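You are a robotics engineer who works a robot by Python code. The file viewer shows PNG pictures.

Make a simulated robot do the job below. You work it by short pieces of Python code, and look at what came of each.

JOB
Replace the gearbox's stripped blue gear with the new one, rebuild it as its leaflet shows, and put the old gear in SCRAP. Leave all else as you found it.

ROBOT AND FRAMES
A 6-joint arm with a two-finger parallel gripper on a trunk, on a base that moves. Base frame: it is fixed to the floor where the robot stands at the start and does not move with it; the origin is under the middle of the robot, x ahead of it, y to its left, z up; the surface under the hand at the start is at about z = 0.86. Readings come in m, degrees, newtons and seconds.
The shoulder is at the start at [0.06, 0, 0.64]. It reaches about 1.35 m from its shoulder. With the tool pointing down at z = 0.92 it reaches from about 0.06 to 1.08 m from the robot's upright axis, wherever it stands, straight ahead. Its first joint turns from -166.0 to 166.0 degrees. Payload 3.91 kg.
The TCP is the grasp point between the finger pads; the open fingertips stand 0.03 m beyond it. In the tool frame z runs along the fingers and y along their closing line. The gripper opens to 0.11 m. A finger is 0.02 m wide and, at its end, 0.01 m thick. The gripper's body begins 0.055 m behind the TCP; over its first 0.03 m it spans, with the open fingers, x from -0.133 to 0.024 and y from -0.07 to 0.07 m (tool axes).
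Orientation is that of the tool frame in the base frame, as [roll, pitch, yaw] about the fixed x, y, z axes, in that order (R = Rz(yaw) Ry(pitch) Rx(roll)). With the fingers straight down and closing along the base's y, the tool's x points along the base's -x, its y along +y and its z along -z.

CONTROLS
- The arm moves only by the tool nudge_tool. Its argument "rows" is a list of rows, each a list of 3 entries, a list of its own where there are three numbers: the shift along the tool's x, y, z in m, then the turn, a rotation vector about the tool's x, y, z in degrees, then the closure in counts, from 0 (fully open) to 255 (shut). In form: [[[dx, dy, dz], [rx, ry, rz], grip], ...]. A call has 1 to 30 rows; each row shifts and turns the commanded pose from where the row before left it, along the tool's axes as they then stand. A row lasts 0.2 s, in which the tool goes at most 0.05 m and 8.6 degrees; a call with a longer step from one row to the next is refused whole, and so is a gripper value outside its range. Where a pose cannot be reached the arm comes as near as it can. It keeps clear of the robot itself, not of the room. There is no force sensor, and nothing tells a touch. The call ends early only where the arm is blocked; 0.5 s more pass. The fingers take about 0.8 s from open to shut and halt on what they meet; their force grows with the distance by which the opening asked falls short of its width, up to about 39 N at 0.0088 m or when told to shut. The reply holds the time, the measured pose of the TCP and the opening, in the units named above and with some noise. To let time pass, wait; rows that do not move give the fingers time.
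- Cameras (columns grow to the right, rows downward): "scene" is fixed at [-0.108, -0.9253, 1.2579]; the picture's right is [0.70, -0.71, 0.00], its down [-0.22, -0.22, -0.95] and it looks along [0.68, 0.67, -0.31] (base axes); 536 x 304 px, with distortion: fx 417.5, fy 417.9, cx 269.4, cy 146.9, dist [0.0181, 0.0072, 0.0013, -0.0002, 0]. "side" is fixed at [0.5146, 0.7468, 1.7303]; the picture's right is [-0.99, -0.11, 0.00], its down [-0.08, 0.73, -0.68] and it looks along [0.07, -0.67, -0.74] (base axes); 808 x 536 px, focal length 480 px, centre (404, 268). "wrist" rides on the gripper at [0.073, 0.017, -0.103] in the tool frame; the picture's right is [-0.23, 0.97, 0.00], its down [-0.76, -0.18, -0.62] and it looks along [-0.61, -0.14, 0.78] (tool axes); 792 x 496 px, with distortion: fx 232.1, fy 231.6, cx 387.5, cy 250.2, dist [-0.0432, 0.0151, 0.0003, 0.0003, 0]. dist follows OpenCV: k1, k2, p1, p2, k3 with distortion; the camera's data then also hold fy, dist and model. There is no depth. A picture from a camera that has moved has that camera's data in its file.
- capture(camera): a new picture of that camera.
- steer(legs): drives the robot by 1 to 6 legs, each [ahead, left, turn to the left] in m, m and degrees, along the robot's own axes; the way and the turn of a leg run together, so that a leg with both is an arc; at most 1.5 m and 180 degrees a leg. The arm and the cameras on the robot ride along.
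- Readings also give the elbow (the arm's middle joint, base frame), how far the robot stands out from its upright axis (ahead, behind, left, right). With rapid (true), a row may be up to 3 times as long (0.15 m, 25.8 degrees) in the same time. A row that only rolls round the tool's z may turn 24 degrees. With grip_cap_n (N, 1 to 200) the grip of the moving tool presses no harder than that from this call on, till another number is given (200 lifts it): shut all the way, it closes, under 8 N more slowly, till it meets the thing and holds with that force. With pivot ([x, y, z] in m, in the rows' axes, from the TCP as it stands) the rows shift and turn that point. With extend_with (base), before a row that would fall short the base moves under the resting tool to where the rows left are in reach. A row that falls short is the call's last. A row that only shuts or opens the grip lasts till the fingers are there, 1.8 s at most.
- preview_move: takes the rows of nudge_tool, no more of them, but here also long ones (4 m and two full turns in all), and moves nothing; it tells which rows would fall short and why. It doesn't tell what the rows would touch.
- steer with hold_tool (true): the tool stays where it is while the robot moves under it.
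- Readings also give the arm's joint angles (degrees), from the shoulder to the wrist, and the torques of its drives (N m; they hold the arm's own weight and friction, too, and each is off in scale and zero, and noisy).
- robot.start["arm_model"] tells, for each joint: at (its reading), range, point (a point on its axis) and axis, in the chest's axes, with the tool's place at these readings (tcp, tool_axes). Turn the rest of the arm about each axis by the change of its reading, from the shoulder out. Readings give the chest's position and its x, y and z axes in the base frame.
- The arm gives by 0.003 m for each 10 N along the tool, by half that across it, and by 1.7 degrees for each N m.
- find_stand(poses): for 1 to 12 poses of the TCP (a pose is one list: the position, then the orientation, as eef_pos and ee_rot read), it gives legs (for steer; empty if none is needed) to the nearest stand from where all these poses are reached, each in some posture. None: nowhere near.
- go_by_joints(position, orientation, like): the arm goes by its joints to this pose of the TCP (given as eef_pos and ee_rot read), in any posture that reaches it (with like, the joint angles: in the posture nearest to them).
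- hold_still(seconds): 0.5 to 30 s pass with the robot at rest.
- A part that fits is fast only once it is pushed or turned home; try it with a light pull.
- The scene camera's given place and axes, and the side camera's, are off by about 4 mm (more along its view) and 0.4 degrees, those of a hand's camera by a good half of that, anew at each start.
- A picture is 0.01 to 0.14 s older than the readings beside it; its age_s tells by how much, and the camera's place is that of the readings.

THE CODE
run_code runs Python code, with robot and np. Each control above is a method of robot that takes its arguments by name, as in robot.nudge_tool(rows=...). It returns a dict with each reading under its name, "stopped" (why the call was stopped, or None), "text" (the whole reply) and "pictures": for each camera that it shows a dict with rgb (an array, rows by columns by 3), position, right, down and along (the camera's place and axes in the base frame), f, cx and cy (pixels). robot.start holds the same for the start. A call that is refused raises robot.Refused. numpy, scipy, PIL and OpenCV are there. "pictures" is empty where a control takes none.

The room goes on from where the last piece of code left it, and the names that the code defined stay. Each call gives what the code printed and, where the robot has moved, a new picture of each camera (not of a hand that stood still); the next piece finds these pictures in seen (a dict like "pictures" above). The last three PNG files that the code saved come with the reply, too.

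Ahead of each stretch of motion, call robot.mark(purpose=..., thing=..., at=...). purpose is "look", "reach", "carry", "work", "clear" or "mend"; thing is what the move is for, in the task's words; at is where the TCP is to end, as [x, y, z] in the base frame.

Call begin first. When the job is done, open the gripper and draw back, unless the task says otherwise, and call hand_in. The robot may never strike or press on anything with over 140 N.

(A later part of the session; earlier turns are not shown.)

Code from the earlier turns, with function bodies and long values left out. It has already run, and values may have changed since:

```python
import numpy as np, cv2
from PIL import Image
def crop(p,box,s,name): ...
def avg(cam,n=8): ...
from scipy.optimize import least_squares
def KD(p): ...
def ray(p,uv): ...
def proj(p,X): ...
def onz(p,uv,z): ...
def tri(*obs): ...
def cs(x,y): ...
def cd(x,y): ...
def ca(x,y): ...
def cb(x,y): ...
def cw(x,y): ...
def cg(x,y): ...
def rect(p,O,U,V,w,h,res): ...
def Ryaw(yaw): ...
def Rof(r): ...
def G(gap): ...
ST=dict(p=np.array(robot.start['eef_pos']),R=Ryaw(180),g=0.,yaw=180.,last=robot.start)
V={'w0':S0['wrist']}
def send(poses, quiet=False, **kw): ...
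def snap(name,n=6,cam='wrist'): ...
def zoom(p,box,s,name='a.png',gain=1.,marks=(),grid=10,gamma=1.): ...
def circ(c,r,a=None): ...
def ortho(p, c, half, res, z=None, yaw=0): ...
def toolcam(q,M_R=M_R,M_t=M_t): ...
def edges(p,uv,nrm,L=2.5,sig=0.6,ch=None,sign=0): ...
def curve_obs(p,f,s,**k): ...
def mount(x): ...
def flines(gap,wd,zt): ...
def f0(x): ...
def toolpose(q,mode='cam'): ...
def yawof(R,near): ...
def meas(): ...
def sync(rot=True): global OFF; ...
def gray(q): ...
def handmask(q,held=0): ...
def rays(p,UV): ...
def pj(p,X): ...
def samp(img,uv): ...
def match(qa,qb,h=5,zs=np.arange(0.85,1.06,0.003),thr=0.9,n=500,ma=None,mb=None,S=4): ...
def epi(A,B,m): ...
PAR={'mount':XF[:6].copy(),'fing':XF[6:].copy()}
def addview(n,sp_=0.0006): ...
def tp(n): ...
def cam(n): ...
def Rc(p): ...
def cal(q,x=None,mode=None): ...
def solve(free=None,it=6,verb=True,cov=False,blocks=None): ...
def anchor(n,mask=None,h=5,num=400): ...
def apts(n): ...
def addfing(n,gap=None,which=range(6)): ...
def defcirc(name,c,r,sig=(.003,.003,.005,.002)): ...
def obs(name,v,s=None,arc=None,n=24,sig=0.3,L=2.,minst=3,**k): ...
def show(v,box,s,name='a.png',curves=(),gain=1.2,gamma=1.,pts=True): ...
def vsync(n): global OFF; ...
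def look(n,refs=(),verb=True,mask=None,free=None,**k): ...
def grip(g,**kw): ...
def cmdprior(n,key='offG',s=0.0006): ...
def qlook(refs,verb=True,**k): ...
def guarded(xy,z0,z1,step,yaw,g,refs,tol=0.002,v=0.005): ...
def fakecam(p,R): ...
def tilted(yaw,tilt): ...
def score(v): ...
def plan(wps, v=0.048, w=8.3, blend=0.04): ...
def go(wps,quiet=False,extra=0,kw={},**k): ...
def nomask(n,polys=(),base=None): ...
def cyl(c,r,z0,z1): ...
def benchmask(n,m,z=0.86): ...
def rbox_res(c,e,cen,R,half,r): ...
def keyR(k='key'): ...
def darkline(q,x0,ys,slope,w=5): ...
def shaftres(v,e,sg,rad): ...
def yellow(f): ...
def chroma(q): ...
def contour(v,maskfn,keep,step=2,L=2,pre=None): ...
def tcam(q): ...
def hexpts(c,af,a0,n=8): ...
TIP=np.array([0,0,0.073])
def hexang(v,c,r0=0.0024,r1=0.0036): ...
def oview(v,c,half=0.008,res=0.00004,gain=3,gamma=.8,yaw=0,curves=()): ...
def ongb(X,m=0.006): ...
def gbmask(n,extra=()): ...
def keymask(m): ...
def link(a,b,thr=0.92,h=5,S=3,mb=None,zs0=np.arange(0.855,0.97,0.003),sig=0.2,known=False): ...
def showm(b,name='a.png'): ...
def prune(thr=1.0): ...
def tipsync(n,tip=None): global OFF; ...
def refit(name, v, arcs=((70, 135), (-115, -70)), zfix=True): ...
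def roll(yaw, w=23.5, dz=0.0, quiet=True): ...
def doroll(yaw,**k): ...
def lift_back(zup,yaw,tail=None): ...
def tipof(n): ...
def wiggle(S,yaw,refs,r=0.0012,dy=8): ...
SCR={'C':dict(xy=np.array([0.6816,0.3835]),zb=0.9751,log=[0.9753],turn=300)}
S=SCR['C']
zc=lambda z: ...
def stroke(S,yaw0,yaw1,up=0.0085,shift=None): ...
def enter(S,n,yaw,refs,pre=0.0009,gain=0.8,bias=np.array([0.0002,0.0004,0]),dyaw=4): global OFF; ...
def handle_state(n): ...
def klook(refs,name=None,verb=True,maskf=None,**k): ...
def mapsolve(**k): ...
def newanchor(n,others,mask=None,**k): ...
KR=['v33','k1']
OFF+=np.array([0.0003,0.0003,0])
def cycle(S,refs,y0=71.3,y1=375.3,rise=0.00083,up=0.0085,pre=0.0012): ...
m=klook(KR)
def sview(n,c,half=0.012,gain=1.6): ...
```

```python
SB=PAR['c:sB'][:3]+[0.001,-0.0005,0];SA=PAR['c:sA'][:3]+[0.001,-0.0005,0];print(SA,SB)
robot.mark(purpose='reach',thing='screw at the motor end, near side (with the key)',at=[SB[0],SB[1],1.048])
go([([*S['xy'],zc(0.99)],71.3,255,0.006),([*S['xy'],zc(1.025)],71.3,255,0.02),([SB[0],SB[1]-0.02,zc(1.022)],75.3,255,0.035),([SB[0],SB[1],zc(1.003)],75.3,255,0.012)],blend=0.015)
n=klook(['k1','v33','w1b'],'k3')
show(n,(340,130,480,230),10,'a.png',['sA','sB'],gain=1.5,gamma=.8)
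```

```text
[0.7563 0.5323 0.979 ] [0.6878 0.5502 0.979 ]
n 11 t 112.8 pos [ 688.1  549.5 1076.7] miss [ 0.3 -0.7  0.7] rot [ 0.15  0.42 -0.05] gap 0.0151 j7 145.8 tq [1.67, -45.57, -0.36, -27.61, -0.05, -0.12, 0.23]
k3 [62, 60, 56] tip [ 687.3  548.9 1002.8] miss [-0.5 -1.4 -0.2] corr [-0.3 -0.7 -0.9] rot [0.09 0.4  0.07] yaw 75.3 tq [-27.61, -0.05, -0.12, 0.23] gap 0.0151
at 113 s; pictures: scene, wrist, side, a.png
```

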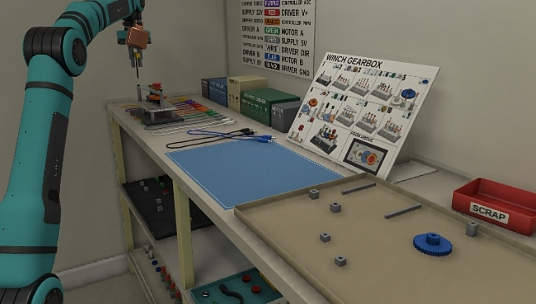

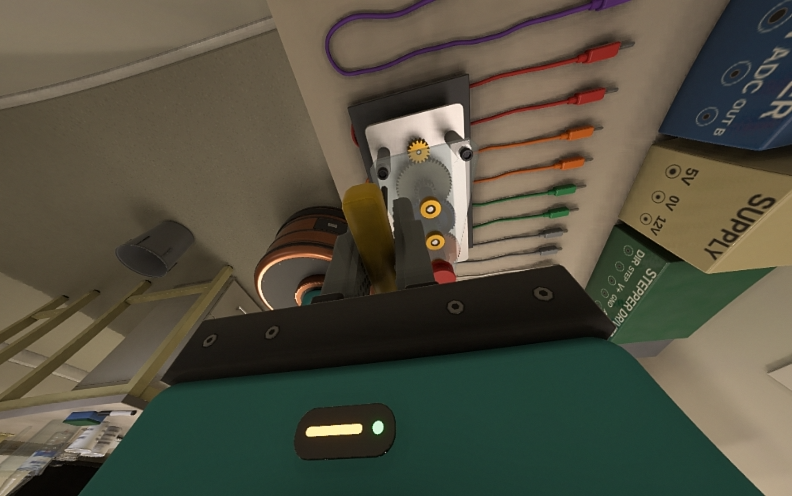

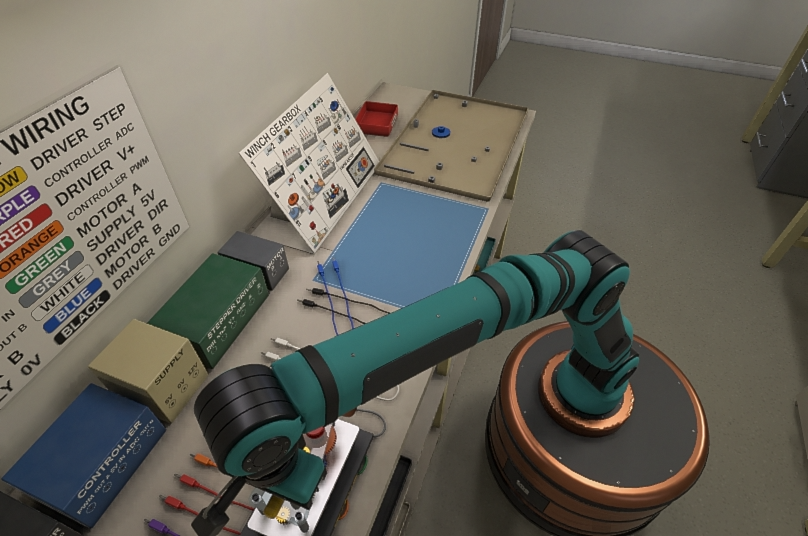

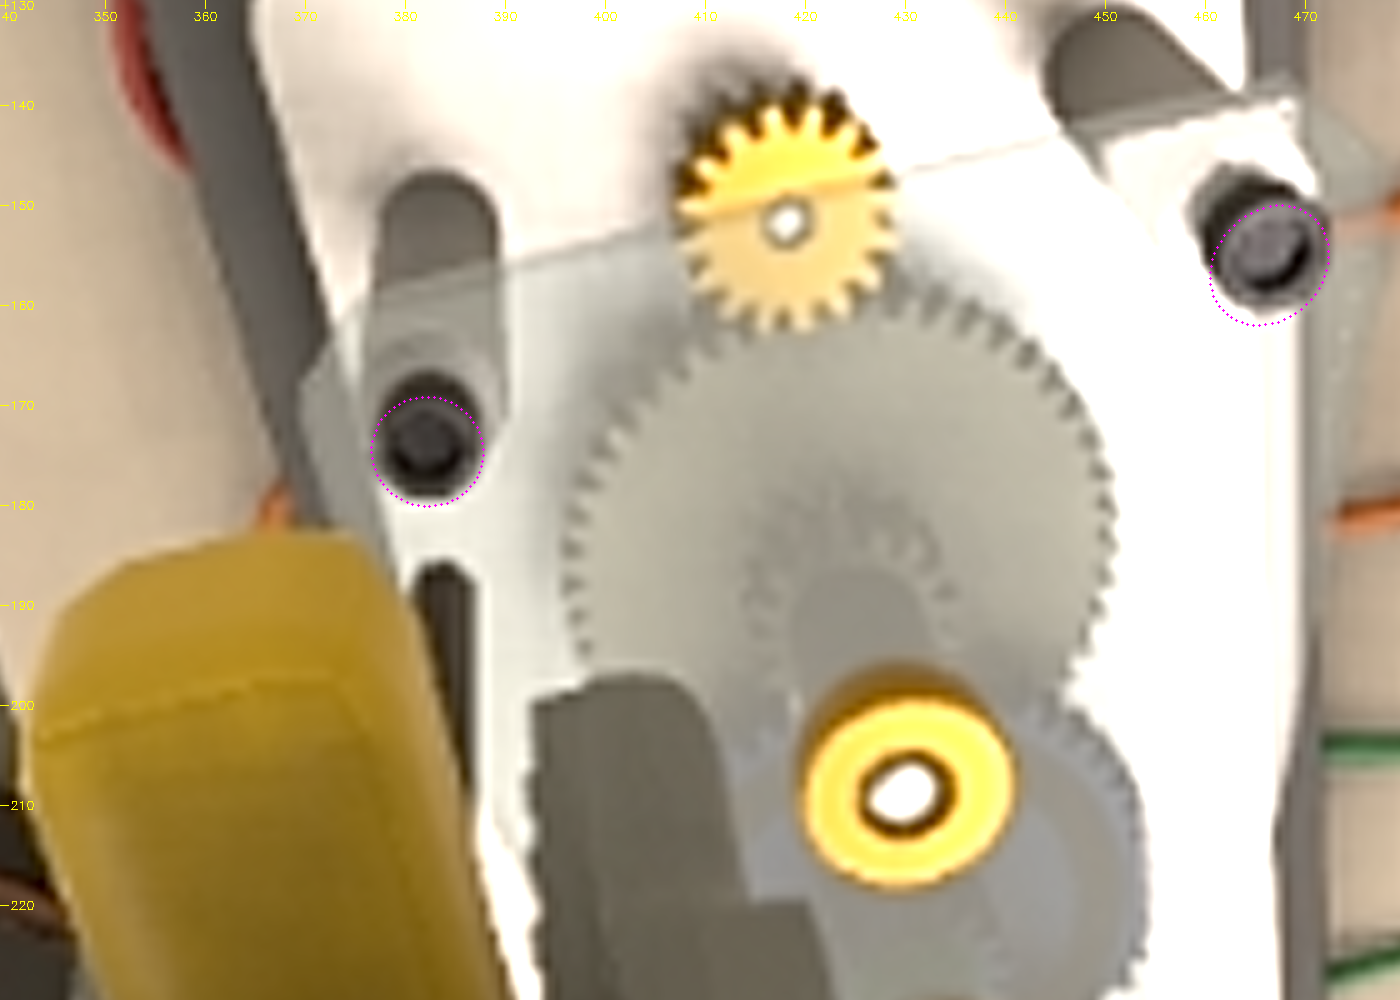

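```python
for b in('w1b','w2','w6','v21'): V[b]['mask']=gbmask(b)
newanchor('k3',['k1','v28','w1b','v33'],sig=.3,S=2)
mapsolve(it=3);prune();mapsolve(it=3)
zc1=PAR['c:sC1'][2];rc1=PAR['c:sC1'][3]
defcirc('sA1',[SA[0],SA[1],zc1],rc1,sig=(.003,.003,.0002,.0001));defcirc('sB1',[SB[0],SB[1],zc1],rc1,sig=(.003,.003,.0002,.0001))
for it in range(3):
    for k in('sA1','sB1'): obs(k,'k3',arc=(80,280),n=16,L=1.5)
    solve(free=['c:sA1','c:sB1'],verb=False)
print(PAR['c:sA1'],PAR['c:sB1'],PAR['c:sC1'],np.linalg.norm(PAR['c:sA1'][:2]-PAR['c:sB1'][:2]),np.linalg.norm(PAR['c:sA1'][:2]-PAR['c:sC1'][:2]),np.linalg.norm(PAR['c:sC1'][:2]-PAR['c:sB1'][:2]),tipof('k3'))
k3b=snap('k3b',24);V['k3']['f32']=k3b['f32'];V['k3'].pop('g',None)
ims=[]
for k,v in(('sB1','k3'),('sA1','k3'),('sA1','v28'),('sC1','k1')):
    c=PAR['c:'+k][:3]-[0,0,.003];o=ortho(cam(v),c,0.008,0.00004);o=o/o[170:230,170:230].mean();im=(np.clip((o-0.3)/1.5,0,1)*255).astype(np.uint8).copy();im2=im.copy()
    d=hexpts([0,0,0],0.0053,45.3)
    for u,w in zip((0.008-d[:,1])/0.00004,(0.008-d[:,0])/0.00004): cv2.circle(im2,(int(u),int(w)),1,(0,255,0),-1)
    ims.append(np.vstack([im,im2]))
Image.fromarray(np.hstack(ims)).save('a.png')
```

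```text
k3 145 [46, 30, 33, 34]
rms 0.507 N 1274 m 7838
rms 0.499 N 1274 m 7804
[0.756  0.5338 0.9782 0.0049] [0.6872 0.5513 0.9782 0.0048] [0.6814 0.384  0.9782 0.0049] 0.07104494971763574 0.16741730335592137 0.16746591888719992 [0.6874 0.5493 1.0029]
at 113 s; pictures: a.png
```

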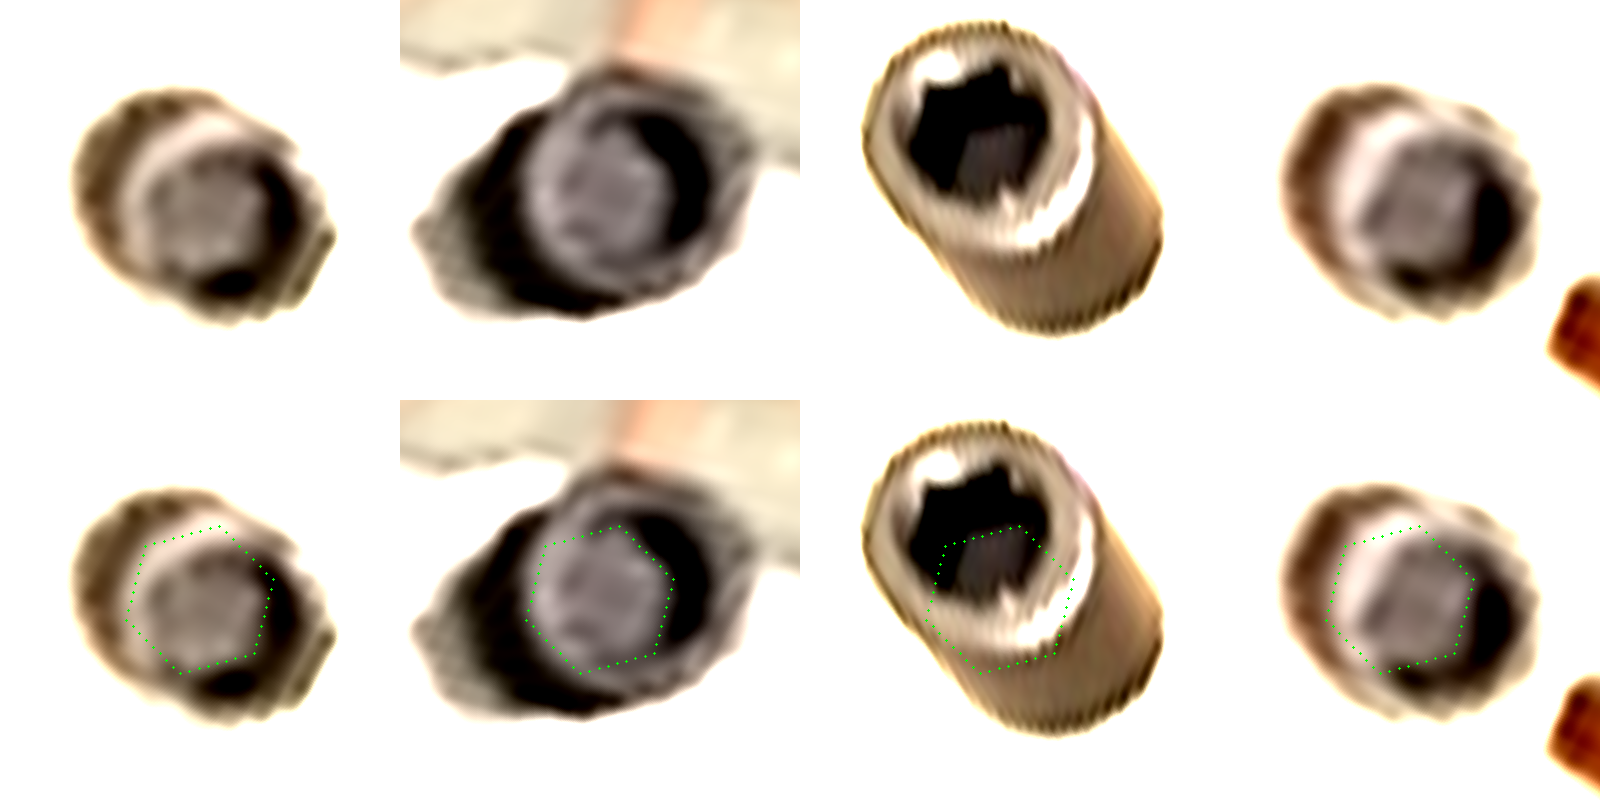

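```python
SCR['B']=dict(xy=PAR['c:sB1'][:2]+[0,-0.0002],zb=0.9752,log=[]);SCR['A']=dict(xy=PAR['c:sA1'][:2]+[0,-0.0002],zb=0.9752,log=[])
S=SCR['B'];KB=['k3']
tipsync('k3')
go([([*S['xy'],zc(0.9822)],75.3,255)],v=0.006,quiet=True);n=klook(KB)
m=enter(S,n,75.3,KB,bias=np.zeros(3),gain=0.7,pre=0.0012,dyaw=3)
Image.fromarray(np.hstack([show(k,(365,165,405,210),15,None,['sB1'],gain=1.8,gamma=.8) for k in(n,m)])).save('a.png')
```

```text
v45 [68] tip [686.  550.8 981.9] miss [-1.2 -0.3 -0.3] corr [-0.  -0.5 -0.7] rot [0.1  0.44 0.12] yaw 75.3 tq [-28.25, -0.05, 0.01, 0.29] gap 0.0151
v46 [66] tip [687.7 551.9 975.2] miss [0.5 0.7 1.2] corr [ 0.6 -0.4  0.1] rot [-0.1   0.23  0.03] yaw 75.3 tq [-26.31, -0.32, 0.32, 0.3] gap 0.0151
at 116 s; pictures: scene, wrist, side, a.png
```

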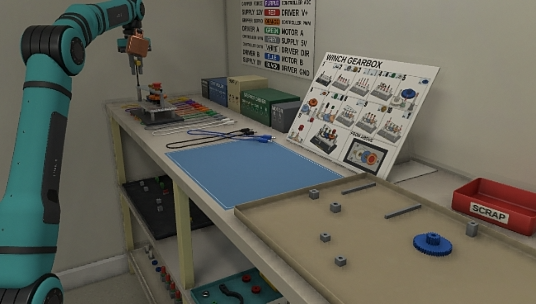

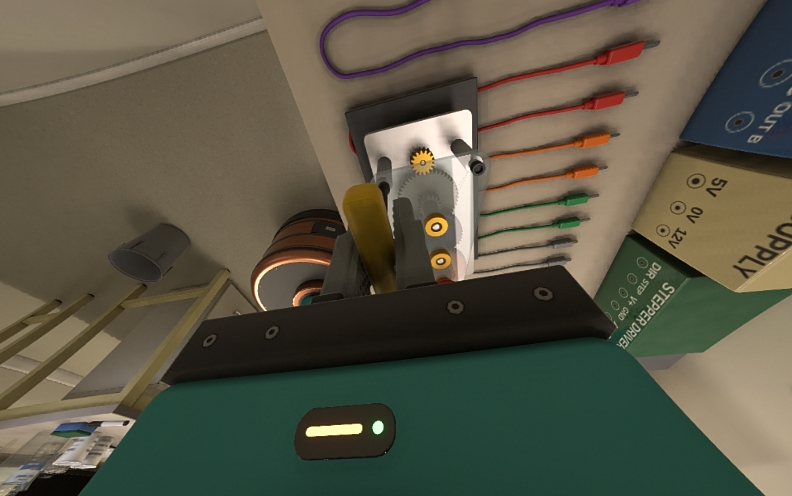

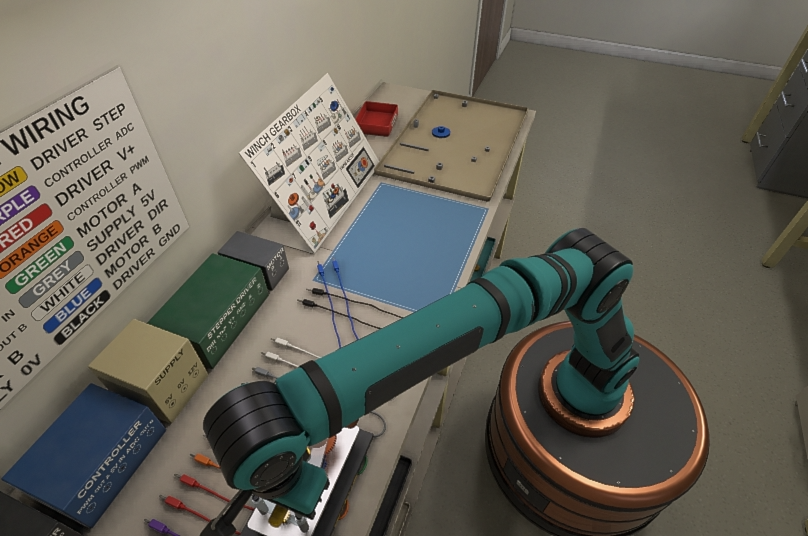

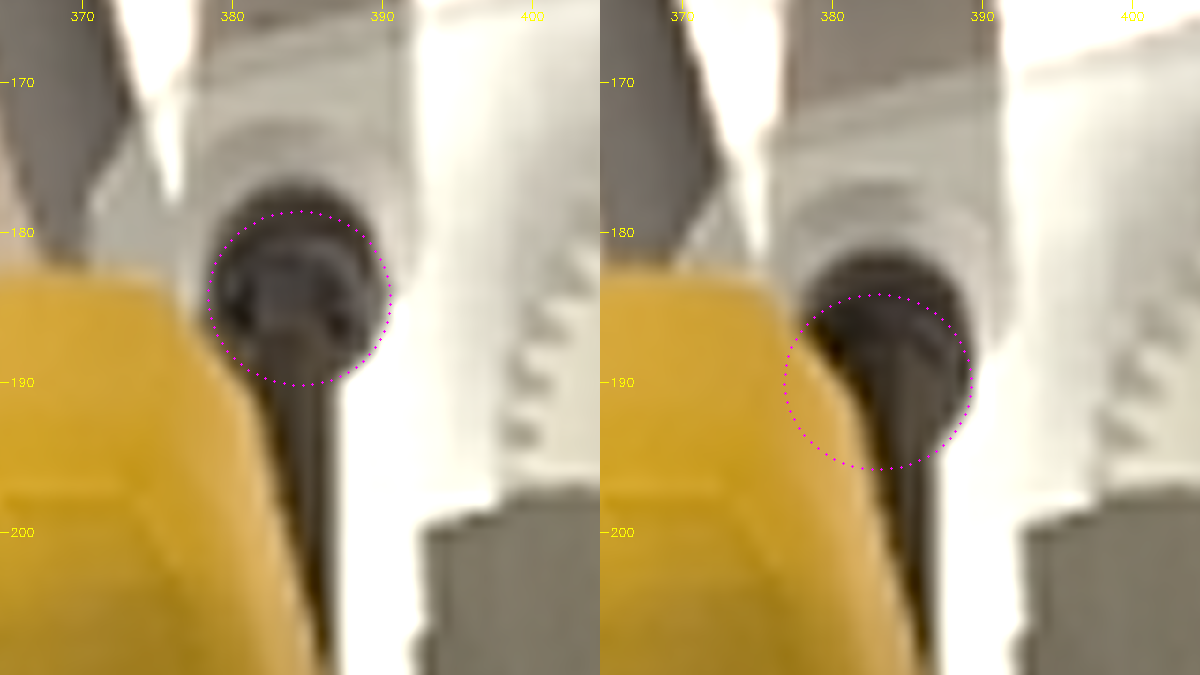

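```python
V['v46']['mask']=keymask(gbmask('v46'))
newanchor('v45',['k3','v46','k1','v28','v33'],sig=.25,S=2);link('k3','v45',S=2);link('k3','v46',S=2)
obs('sB1','v45',s=np.radians(np.r_[np.linspace(-65,-15,6),np.linspace(150,195,6)]),L=1.5);obs('sA1','v45',arc=(80,280),n=16,L=1.5);obs('sA1','v46',arc=(80,280),n=16,L=1.5)
mapsolve(it=3);prune();mapsolve(it=3);print(PAR['c:sA1'],PAR['c:sB1'],tipof('v45'),tipof('v46'))
KB=['v45','k3'];S['xy']=(PAR['c:sB1'][:2]+tipof('v46')[:2])/2;S['zb']=float(tipof('v46')[2]);S['log']=[round(S['zb'],4)]
robot.mark(purpose='work',thing='screw at the motor end, near side (undo)',at=[SB[0],SB[1],1.052])
doroll(95.3,w=8)
for i in range(5):
    ok,m=cycle(S,KB,y0=82,y1=386)
    if not ok: break
print(S['log'])
```

```text
v45 136 [128, 128, 47, 11, 38]
rms 0.49 N 1430 m 9202
rms 0.481 N 1430 m 9164
[0.7561 0.5339 0.9782 0.0049] [0.6871 0.5515 0.9782 0.0048] [0.6862 0.5512 0.9819] [0.6872 0.5519 0.9751]
  end of stroke tq [-25.0, -1.0, -0.36, 0.25]
v47 [106, 110] tip [687.7 551.6 982.6] miss [0.6 0.5 0.1] corr [ 1.1 -0.9 -1.2] rot [0.13 0.45 0.36] yaw 82 tq [-27.49, 0.06, -0.02, 0.32] gap 0.0151
v48 [106, 112] tip [687.3 552.2 976. ] miss [0.2 0.5 1.2] corr [ 0.3 -1.2 -0.8] rot [0.06 0.45 0.38] yaw 82.0 tq [-26.76, -0.19, -0.15, 0.15] gap 0.0151
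  end of stroke tq [-24.93, -0.63, -0.27, 0.25]
v49 [106, 109] tip [687.5 551.8 983.2] miss [ 0.3  0.1 -0.1] corr [ 0.4 -1.1  0.1] rot [-0.05  0.3   0.33] yaw 82 tq [-28.09, -0.16, 0.08, 0.37] gap 0.0151
v50 [106, 112] tip [687.3 552.1 976.9] miss [0.2 0.4 1.2] corr [ 0.1 -0.4 -0.1] rot [0.25 0.31 0.27] yaw 82.0 tq [-25.49, -0.24, -0.4, 0.28] gap 0.0151
  end of stroke tq [-25.85, -0.11, -0.32, 0.23]
v51 [104, 109] tip [687.9 552.3 983.1] miss [ 0.8  0.5 -1. ] corr [ 0.2 -0.8 -1.6] rot [-0.14  0.21  0.43] yaw 82 tq [-27.29, -0.14, -0.13, -0.01] gap 0.0151
v52 [107, 111] tip [686.7 551.  981.2] miss [-0.5 -0.8  4.7] corr [ 0.5 -0.3 -0.6] rot [-0.24  0.26  0.31] yaw 82.0 tq [-22.03, -0.13, 0.35, 0.35] gap 0.0151
NOT IN
[0.9751, 0.976, 0.9769]
at 143 s; pictures: scene, wrist, side
```

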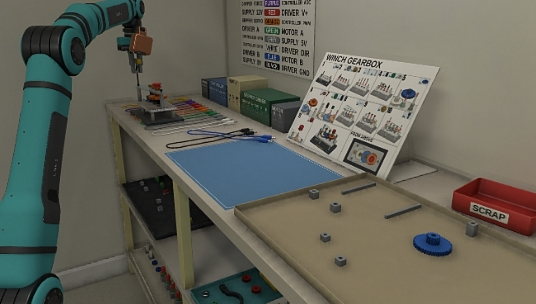

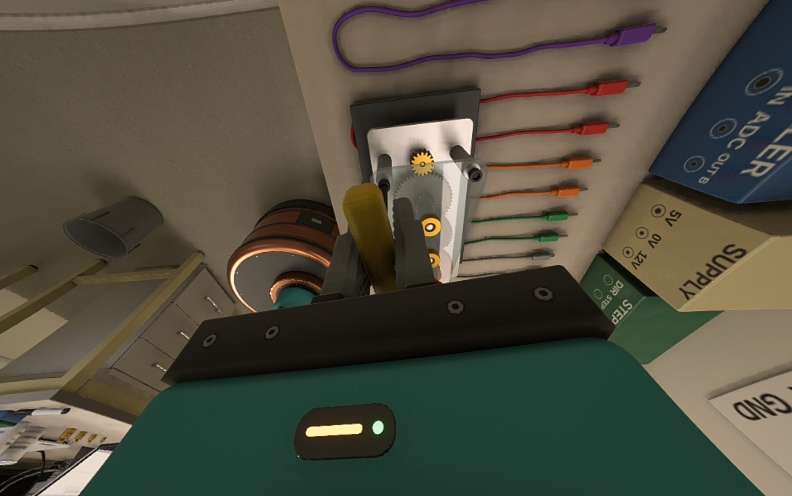

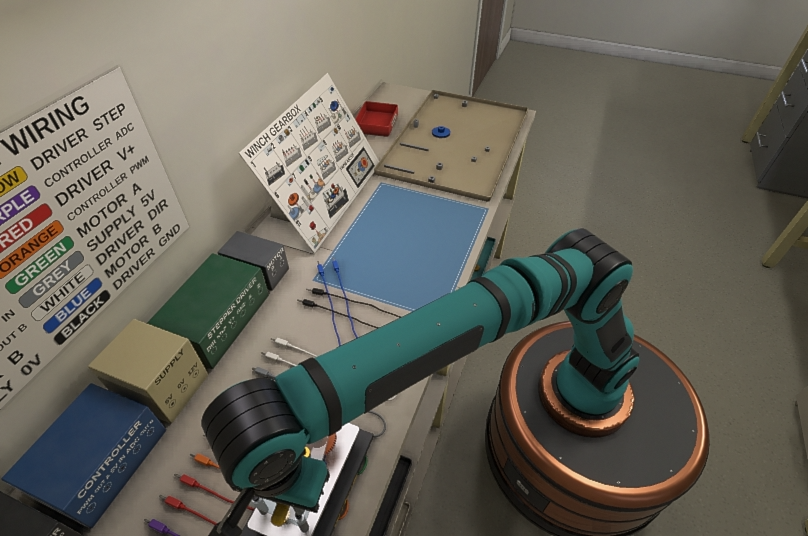

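```python
def retry(S,m,yaw,refs,pre=0.0012,dy=5):
    global OFF
    t=tipof(m);e=np.r_[t[:2]-S['xy'],0];OFF-=0.9*e
    go([([*S['xy'],zc(t[2]-0.0008)],yaw-dy*.6,255,0.003),([*S['xy'],zc(t[2]-0.0018)],yaw+dy,255,0.001),([*S['xy'],zc(S['zb']-pre)],yaw,255,0.0015)],quiet=True,w=4,blend=0.0003)
    return klook(refs)
def getin(S,n,y0,refs,pre=0.0012,gain=0.45,tries=2,dyaw=4):
    m=enter(S,n,y0,refs,bias=np.zeros(3),gain=gain,pre=pre,dyaw=dyaw)
    for k in range(tries):
        if tipof(m)[2]-S['zb']<0.0018: break
        m=retry(S,m,y0,refs,pre)
    return note_in(S,m),m
def note_in(S,m):
    t=tipof(m)
    if t[2]-S['zb']>0.0018: print('NOT IN');return False
    S['log'].append(round(float(t[2]),4));S['zb']=float(t[2]);S['xy']=0.7*S['xy']+0.3*t[:2];return True
def cycle(S,refs,y0=71.3,y1=375.3,rise=0.00083,up=0.0088,pre=0.0012):
    stroke(S,y0,y1,up=up);n=klook(refs);S['zb']+=rise
    return getin(S,n,y0,refs,pre)
S['xy']=np.array([0.6873,0.5520])
m=retry(S,m,82,KB);ok=note_in(S,m)
for i in range(2):
    if ok: ok,m=cycle(S,KB,y0=82,y1=386)
print(S['log'])
```

```text
v53 [106, 112] tip [686.9 552.3 977.5] miss [-0.4  0.3  1. ] corr [ 0.4 -0.6  0.2] rot [-0.26  0.4   0.47] yaw 82.0 tq [-26.95, -0.19, -0.61, 0.16] gap 0.0151
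  end of stroke tq [-24.69, -0.28, -0.4, 0.32]
v54 [102, 109] tip [687.1 552.3 985.9] miss [-0.2  0.3  0.6] corr [1.1 0.6 0.2] rot [-0.06  0.09  0.6 ] yaw 82 tq [-27.73, -0.17, 0.02, 0.26] gap 0.0151
v55 [106, 110] tip [687.  552.3 978.3] miss [-0.2  0.2  1.2] corr [ 0.3 -0.4 -1.1] rot [-0.02  0.33  0.3 ] yaw 82.0 tq [-24.56, -0.1, -0.55, 0.14] gap 0.0151
  end of stroke tq [-24.9, -0.14, -0.45, 0.38]
v56 [103, 110] tip [687.2 552.3 985.8] miss [ 0.   0.2 -0.1] corr [ 0.3 -1.   0. ] rot [-0.1   0.16  0.52] yaw 82 tq [-27.91, -0.03, 0.1, 0.3] gap 0.0151
v57 [107, 111] tip [687.3 552.6 978.8] miss [0.2 0.5 0.9] corr [-0.1 -0.2 -0.4] rot [-0.15  0.28  0.13] yaw 82.0 tq [-26.87, 0.02, -0.68, 0.28] gap 0.0151
[0.9751, 0.976, 0.9769, 0.9775, 0.9783, 0.9788]
at 162 s; pictures: scene, wrist, side
```

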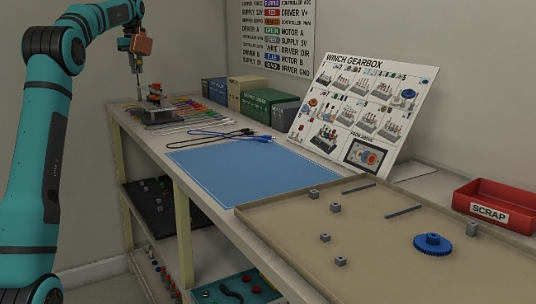

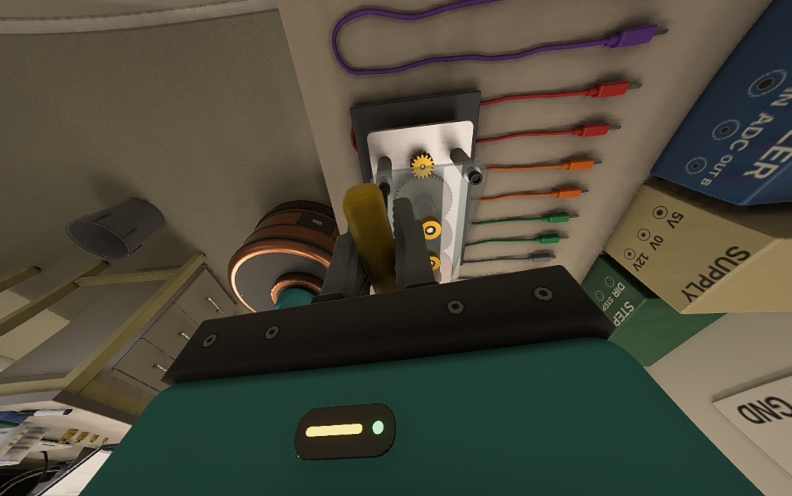

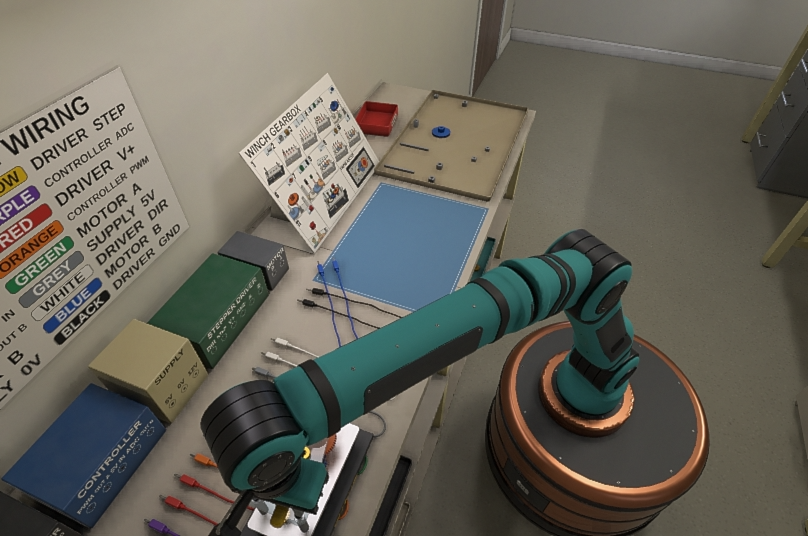

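```python
print([handle_state(v) for v in('v45','v51','v56')])
doroll(262);m=klook(['w1b','w2'],verb=True)
SB1=S;S=SCR['A'];S['xy']=PAR['c:sA1'][:2]+[0.0001,0.0003]
robot.mark(purpose='reach',thing='screw at the motor end, far side (with the key)',at=[SA[0],SA[1],1.048])
lift_back(0.015,135)
go([([*(S['xy']*.8+SB1['xy']*.2),zc(0.994)],85,255,0.02),([*S['xy'],zc(0.9835)],75.3,255,0.005)],blend=0.008)
n=klook(['v45','k3','k1'],'k4')
show(n,(365,165,405,210),15,'a.png',['sA1'],gain=1.8,gamma=.8)
```

```text
[(np.float64(183.33), np.float64(342.1)), (np.float64(183.5), np.float64(342.28)), (np.float64(183.14), np.float64(342.28))]
v58 [4, 15] tip [686.8 550.5 979.3] miss [-0.3 -1.6  1.4] corr [-0.4 -1.3  0. ] rot [-0.59  0.26  0.23] yaw 262 tq [-26.59, 0.27, -1.02, 0.33] gap 0.0151
n 10 t 169.7 pos [ 756.3  535.6 1057.2] miss [0.2 1.4 0.7] rot [-0.1   0.58  0.33] gap 0.0151 j7 142.0 tq [1.5, -50.39, -0.26, -26.91, -0.02, -0.03, 0.25]
k4 [98, 103, 27] tip [756.3 534.5 984. ] miss [0.1 0.3 0.5] corr [ 0.6 -1.  -0.2] rot [-0.07  0.49  0.24] yaw 75.3 tq [-26.91, -0.02, -0.03, 0.25] gap 0.0151
at 170 s; pictures: scene, wrist, side, a.png
```

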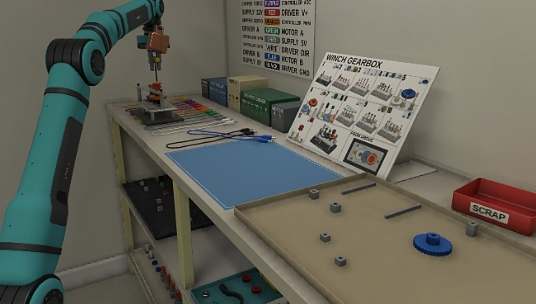

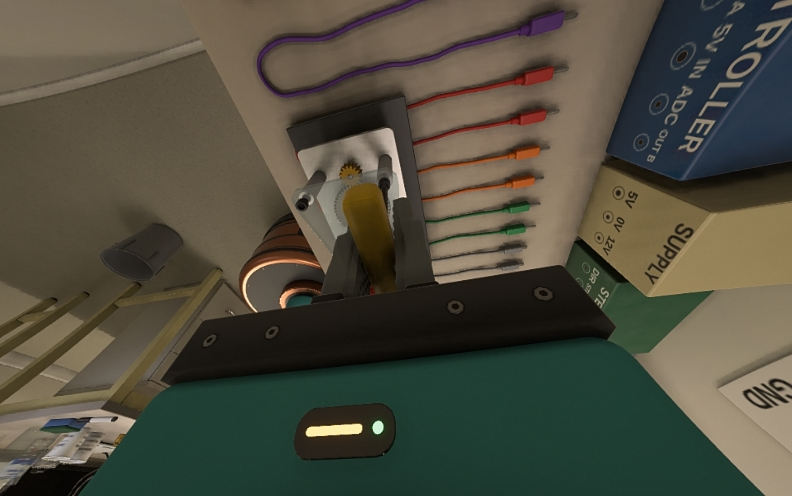

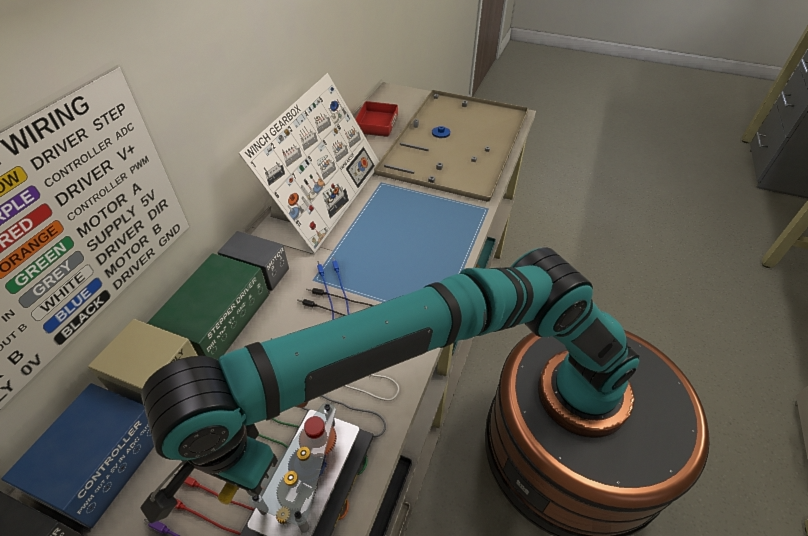

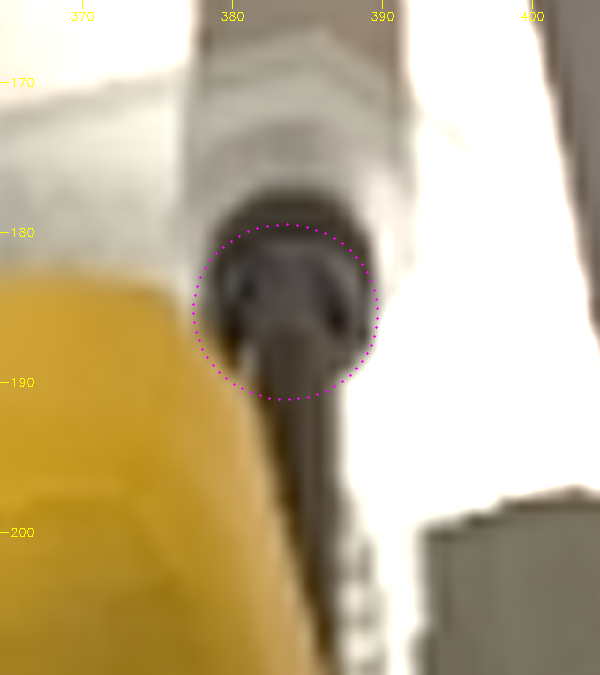

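```python
print(refit('sA1','k4')*1e3)
newS=refit('sA1','k4')[:2];OFF[:2]+=0;S['xy']=(newS+S['xy'])/2+[0,0.0001]
KA=['v45','k3']
robot.mark(purpose='work',thing='screw at the motor end, far side (undo)',at=[SA[0],SA[1],1.052])
ok,m=getin(S,n,75.3,KA,dyaw=3)
if ok: doroll(95.3,w=8)
for i in range(5):
    if ok: ok,m=cycle(S,KA,y0=80,y1=384)
print(S['log'])
```

```text
[756.6775 534.4808 978.2081]
v60 [97, 100] tip [756.2 534.6 975. ] miss [-0.3  0.2  1. ] corr [ 0.3 -0.8 -0.4] rot [-0.01  0.02  0.11] yaw 75.3 tq [-25.7, 0.53, 0.79, 0.39] gap 0.0151
  end of stroke tq [-24.46, 0.61, 0.78, 0.28]
v61 [87, 90] tip [755.1 535.  983. ] miss [-1.3  0.5  0.2] corr [-0.5 -0.3 -0.8] rot [-0.25  0.22  0.58] yaw 80 tq [-26.63, -0.25, 0.09, 0.26] gap 0.0151
v62 [87, 92] tip [756.6 534.6 975.9] miss [0.3 0.1 1.2] corr [0.4 0.2 0.1] rot [0.06 0.14 0.37] yaw 80.0 tq [-26.4, -0.22, 0.43, 0.31] gap 0.0151
  end of stroke tq [-23.92, -0.19, 0.89, 0.34]
v63 [84, 93] tip [756.7 534.8 983.8] miss [0.3 0.3 0.3] corr [ 0.4 -0.8 -0.1] rot [-0.19  0.12  0.27] yaw 80 tq [-28.05, -0.11, 0.02, 0.19] gap 0.0151
v64 [89, 91] tip [756.6 534.5 976.7] miss [0.1 0.  1.2] corr [ 0.2 -0.6 -0.6] rot [-0.07  0.18  0.17] yaw 80.0 tq [-24.88, -0.18, -0.31, 0.29] gap 0.0151
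  end of stroke tq [-23.75, 0.31, 0.26, 0.33]
v65 [86, 92] tip [755.8 534.3 984.6] miss [-0.6 -0.2  0.3] corr [-0.   0.3  0.2] rot [0.01 0.2  0.44] yaw 80 tq [-26.84, -0.24, 0.0, 0.23] gap 0.0151
v66 [91, 89] tip [756.7 534.7 977.5] miss [0.3 0.1 1.1] corr [-0.8 -0.6 -0.7] rot [-0.1   0.21  0.32] yaw 80.0 tq [-25.31, -0.21, -0.77, 0.17] gap 0.0151
  end of stroke tq [-23.72, -0.11, 0.03, 0.3]
v67 [85, 92] tip [756.3 534.2 985.8] miss [-0.2 -0.3  0.7] corr [ 0.4  0.8 -0.8] rot [-0.02  0.04  0.36] yaw 80 tq [-27.45, -0.1, 0.16, 0.26] gap 0.0151
v68 [86, 89] tip [756.6 534.5 978.2] miss [ 0.  -0.   1.1] corr [0.7 0.7 0.4] rot [0.06 0.14 0.41] yaw 80.0 tq [-25.53, -0.42, 0.52, 0.18] gap 0.0151
  end of stroke tq [-25.39, -0.21, 0.31, 0.65]
v69 [86, 90] tip [756.5 535.5 986. ] miss [-0.   0.9  0.1] corr [-0.2 -0.3  0.1] rot [-0.06  0.27  0.48] yaw 80 tq [-27.77, -0.44, 0.03, 0.32] gap 0.0151
v70 [89, 90] tip [756.4 534.7 978.9] miss [-0.1  0.1  1. ] corr [-0.2 -0.9  0.7] rot [-0.12  0.13  0.23] yaw 80.0 tq [-25.09, 0.0, 0.25, 0.24] gap 0.0151
[0.975, 0.9759, 0.9767, 0.9775, 0.9782, 0.9789]
at 216 s; pictures: scene, wrist, side
```

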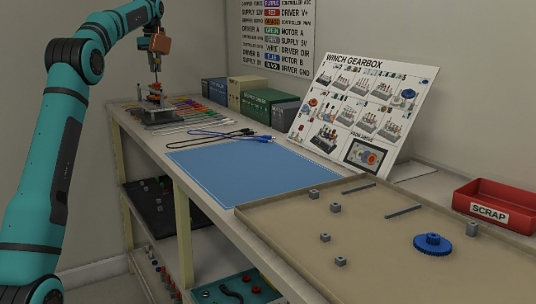

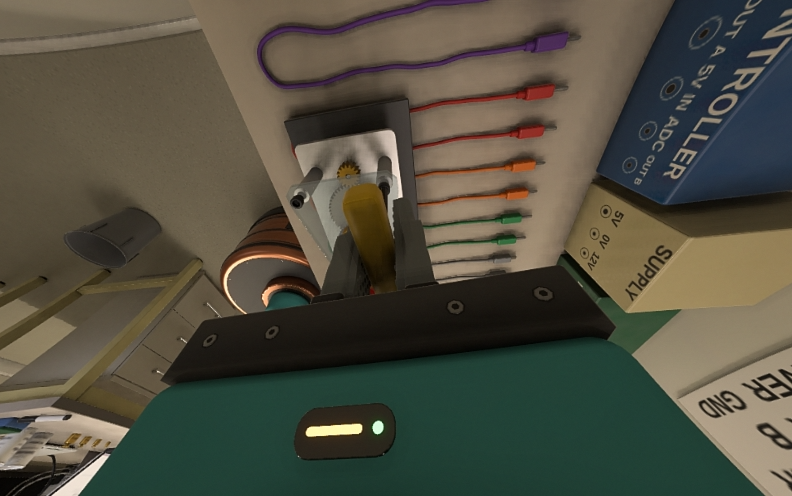

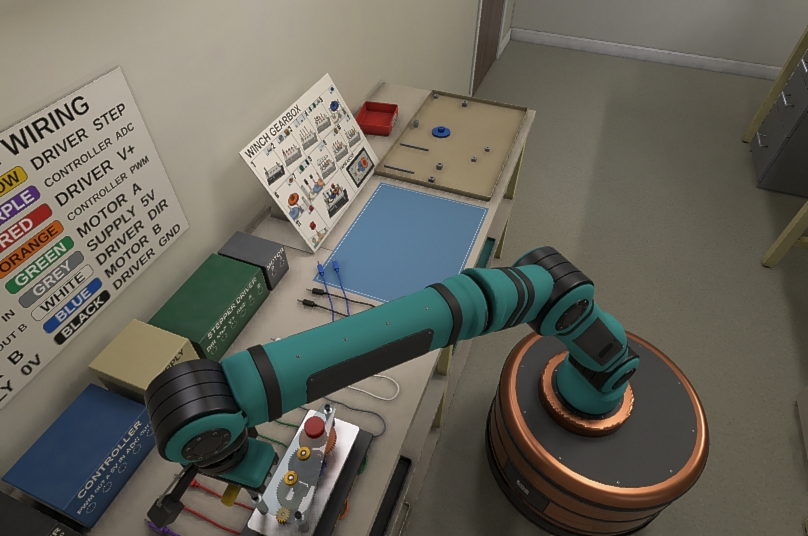

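```python
doroll(254.7);print(ST['last']['joint torques'])
robot.mark(purpose='clear',thing='T-handle hex key (out of the screw)',at=[SA[0],SA[1],1.09])
go([([*S['xy'],zc(0.988)],254.7,255,0.005),([*S['xy'],zc(1.02)],254.7,255,0.02)],quiet=True)
n=klook(['w1b','k3','v45','k1'],'k5')
show(n,(330,100,490,230),9,'a.png',['sA1','sB1'],gain=1.5,gamma=.8)
s2=avg('scene',8);zoom(s2,(130,65,175,120),18,'c.png',gain=1.7)
```

```text
[2.24, -48.03, 0.07, -25.03, -0.03, -0.71, 0.29]
k5 [21, 59, 47, 38] tip [ 756.1  532.9 1019.3] miss [-0.4 -1.7 -0.7] corr [-0.7 -1.  -0. ] rot [-0.43  0.02 -0.1 ] yaw 254.7 tq [-26.89, -0.1, -0.29, 0.38] gap 0.0151
at 220 s; pictures: scene, wrist, side, a.png, c.png
```

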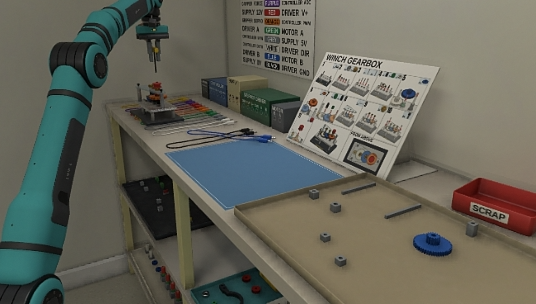

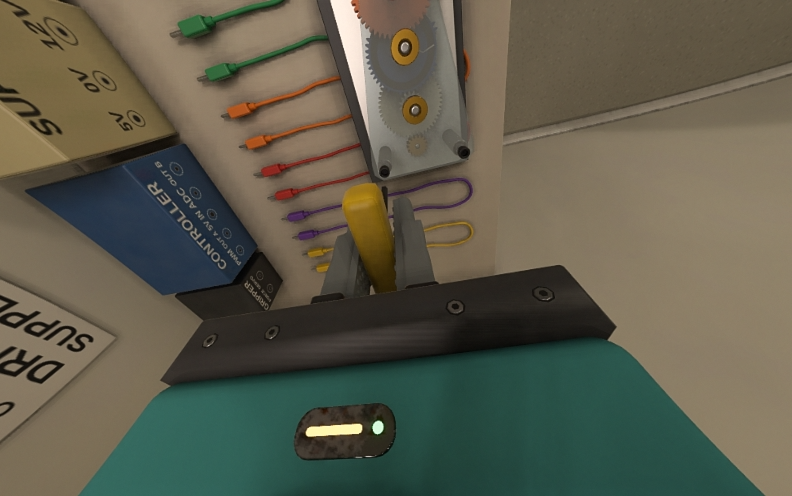

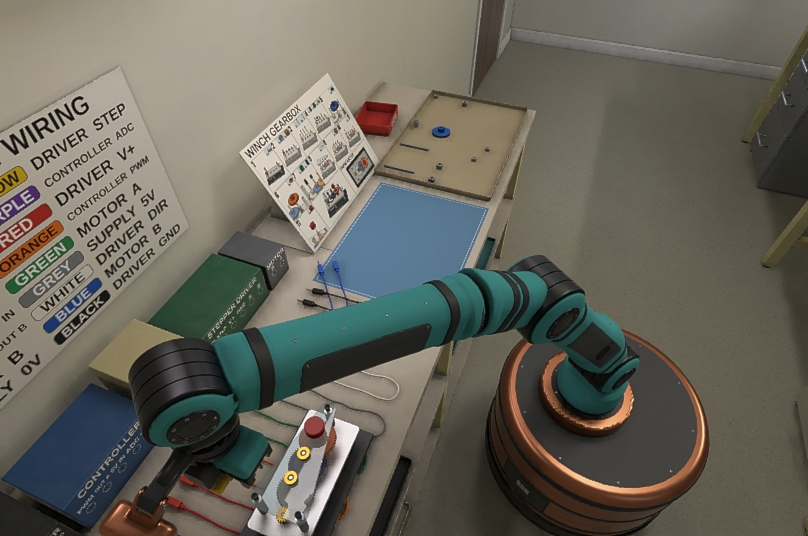

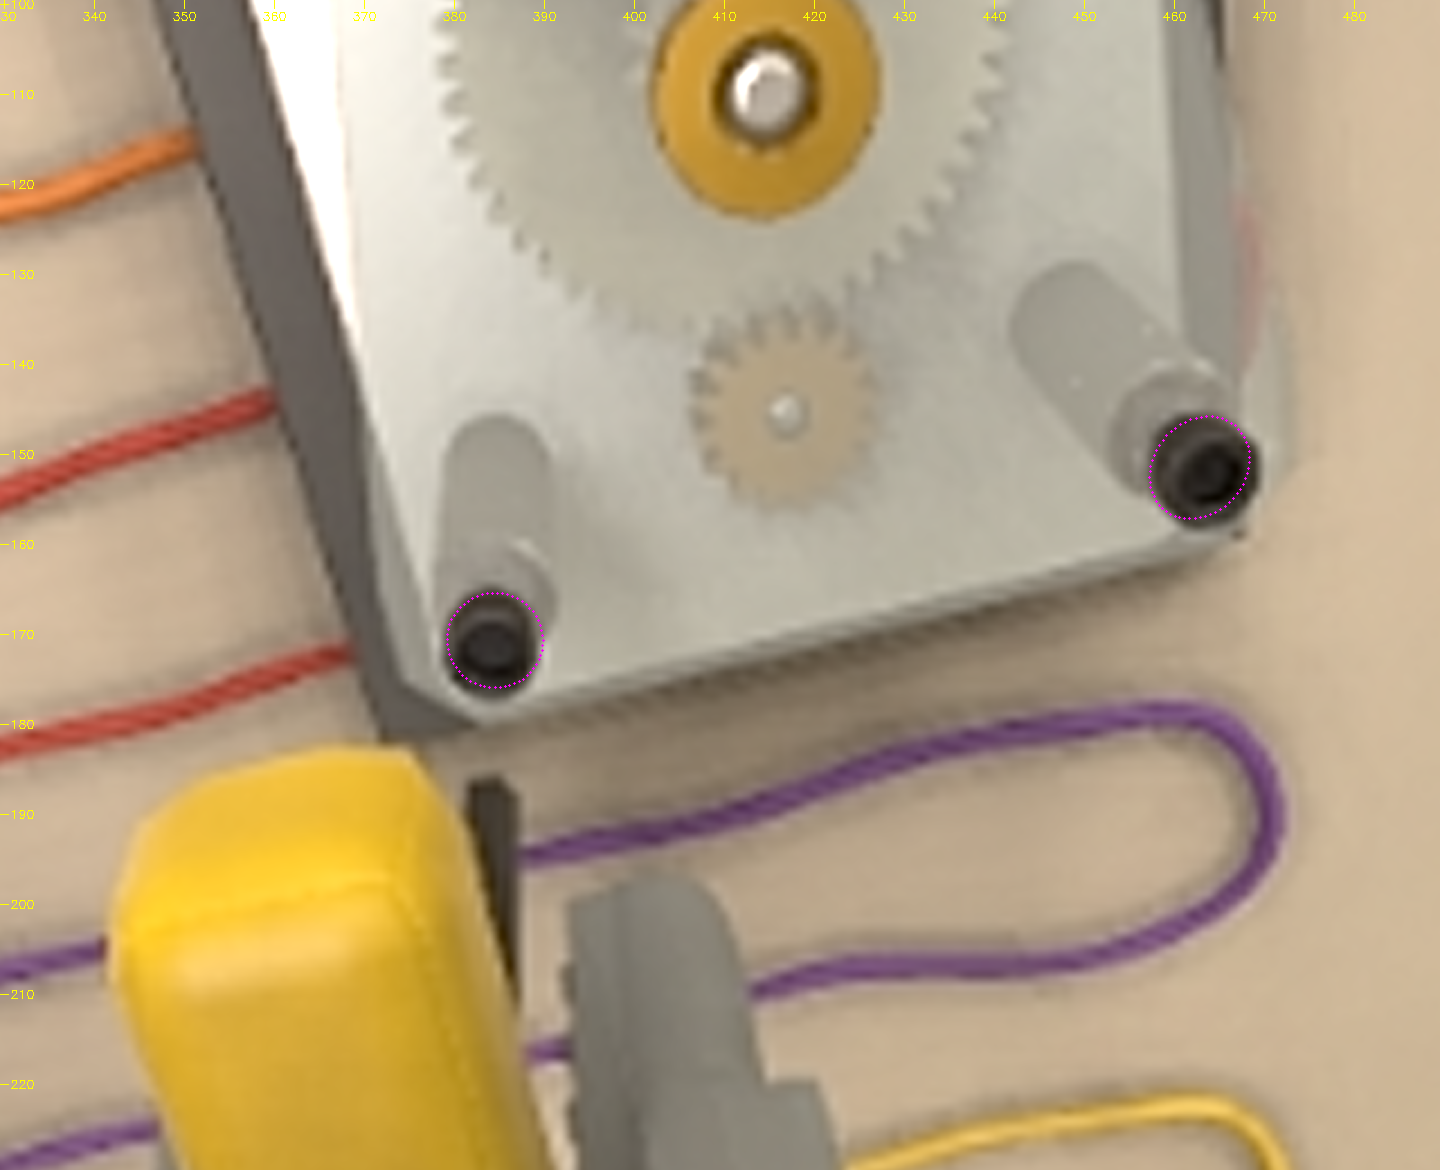

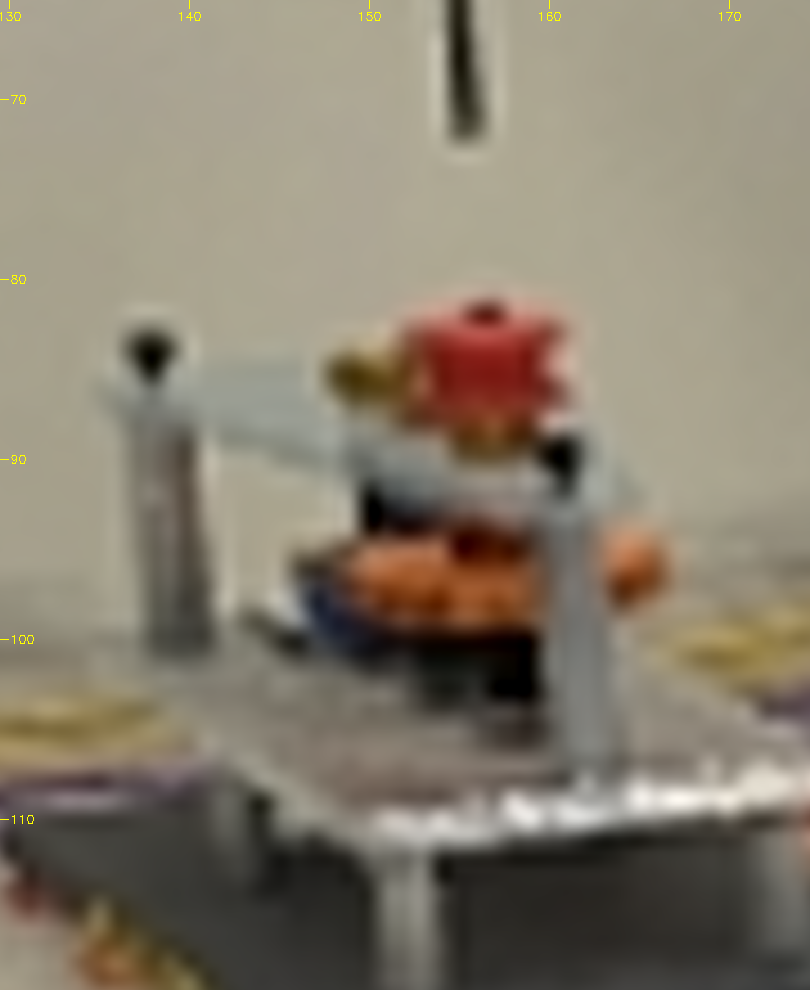

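```python
def tipfit(n,z=0.073,x0=None):
    tc=tcam(V[n]);x=np.array(TIP[:2] if x0 is None else x0,float)
    def outline(x):
        v=pj(tc,circ([x[0],x[1],z],0.005/np.sqrt(3),np.radians([-90,-30,30,90.])))
        P=[v[0]+(v[1]-v[0])*t for t in(.5,.7)]+[v[1]+(v[2]-v[1])*t for t in(.25,.5,.75)]+[v[2]+(v[3]-v[2])*t for t in(.25,.5,.75)]
        N=[v[1]-v[0]]*2+[v[2]-v[1]]*3+[v[3]-v[2]]*3
        r=pj(tc,np.array([[x[0],x[1]+0.005/np.sqrt(3),zz] for zz in(.069,.066,.063,.06)]));P+=list(r);N+=[np.array([0,1.])]*4
        N=np.array(N);N=N/np.linalg.norm(N,axis=1)[:,None];return np.array(P),np.c_[N[:,1],-N[:,0]]
    for it in range(4):
        P,N=outline(x);e,st=edges(V[n],P,N,L=1.8,sign=1,sig=.5)
        x=least_squares(lambda x:((outline(x)[0]-e)*N).sum(1)*(st>5)/0.3,x,x_scale=1e-3,loss='soft_l1').x
    return x
print([np.round(tipfit(k)*1e3,2) for k in('t7b','k3','k5')])
t0=tipfit('t7b');TIP=np.r_[tipfit('k5')-t0,0.073];print(TIP)
newanchor('k5',['k3','v45','w1b','w2','k4'],sig=.3,S=2);link('k3','k5',S=2);link('v45','k5',S=2);link('w1b','k5',S=2)
mapsolve(it=3);prune();mapsolve(it=3);print(PAR['mount']*1e3)
HK=PAR['c:hK'][:3].copy()
OFF=np.array([0.0024,0.0013,0.0004])
robot.mark(purpose='carry',thing='T-handle hex key (back to its holder)',at=[0.6306,-0.7128,0.936])
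go([([0.72,0.45,1.115],254.7,255),([0.625,-0.60,1.08],254.7,255),([HK[0],HK[1],1.02],254.7,255),([HK[0],HK[1],0.985],254.7,255,0.015)],blend=0.06)
tmask=lambda n:keymask(handmask(V[n]))
n=klook(['t3','t4'],'t8',maskf=tmask)
print(np.round((tipfit(n)-t0)*1e3,2))
show(n,(365,155,405,210),15,'a.png',['hK',hexpts(tipof(n),0.005,44.7)],gain=1.5,gamma=.8)
```

```text
[array([ 0.2 , -0.03]), array([-0.99, -0.03]), array([-1.18, -0.04])]
[-0.0014 -0.      0.073 ]
k5 175 [67, 53, 34, 44, 71]
rms 0.489 N 1617 m 10677
rms 0.474 N 1617 m 10573
[-3.4124  3.1799 -0.802  -2.0404  1.7965  4.748 ]
n 30 t 226.2 pos [ 637.  -714.9  983.3] miss [ 5.5 -2.2 -1.7] rot [-0.11 -0.1  -0.14] gap 0.0151 j7 -125.8 tq [1.71, -53.34, -0.22, -28.09, 0.03, -0.25, 0.26]
t8 [48, 61] tip [ 636.6 -712.6  909.7] miss [ 5.1  0.1 -2.3] corr [-0.7  1.1 -0.5] rot [-0.13 -0.01 -0.13] yaw 254.7 tq [-28.09, 0.03, -0.25, 0.26] gap 0.0151
[-1.36 -0.02]
at 226 s; pictures: scene, wrist, side, a.png
```

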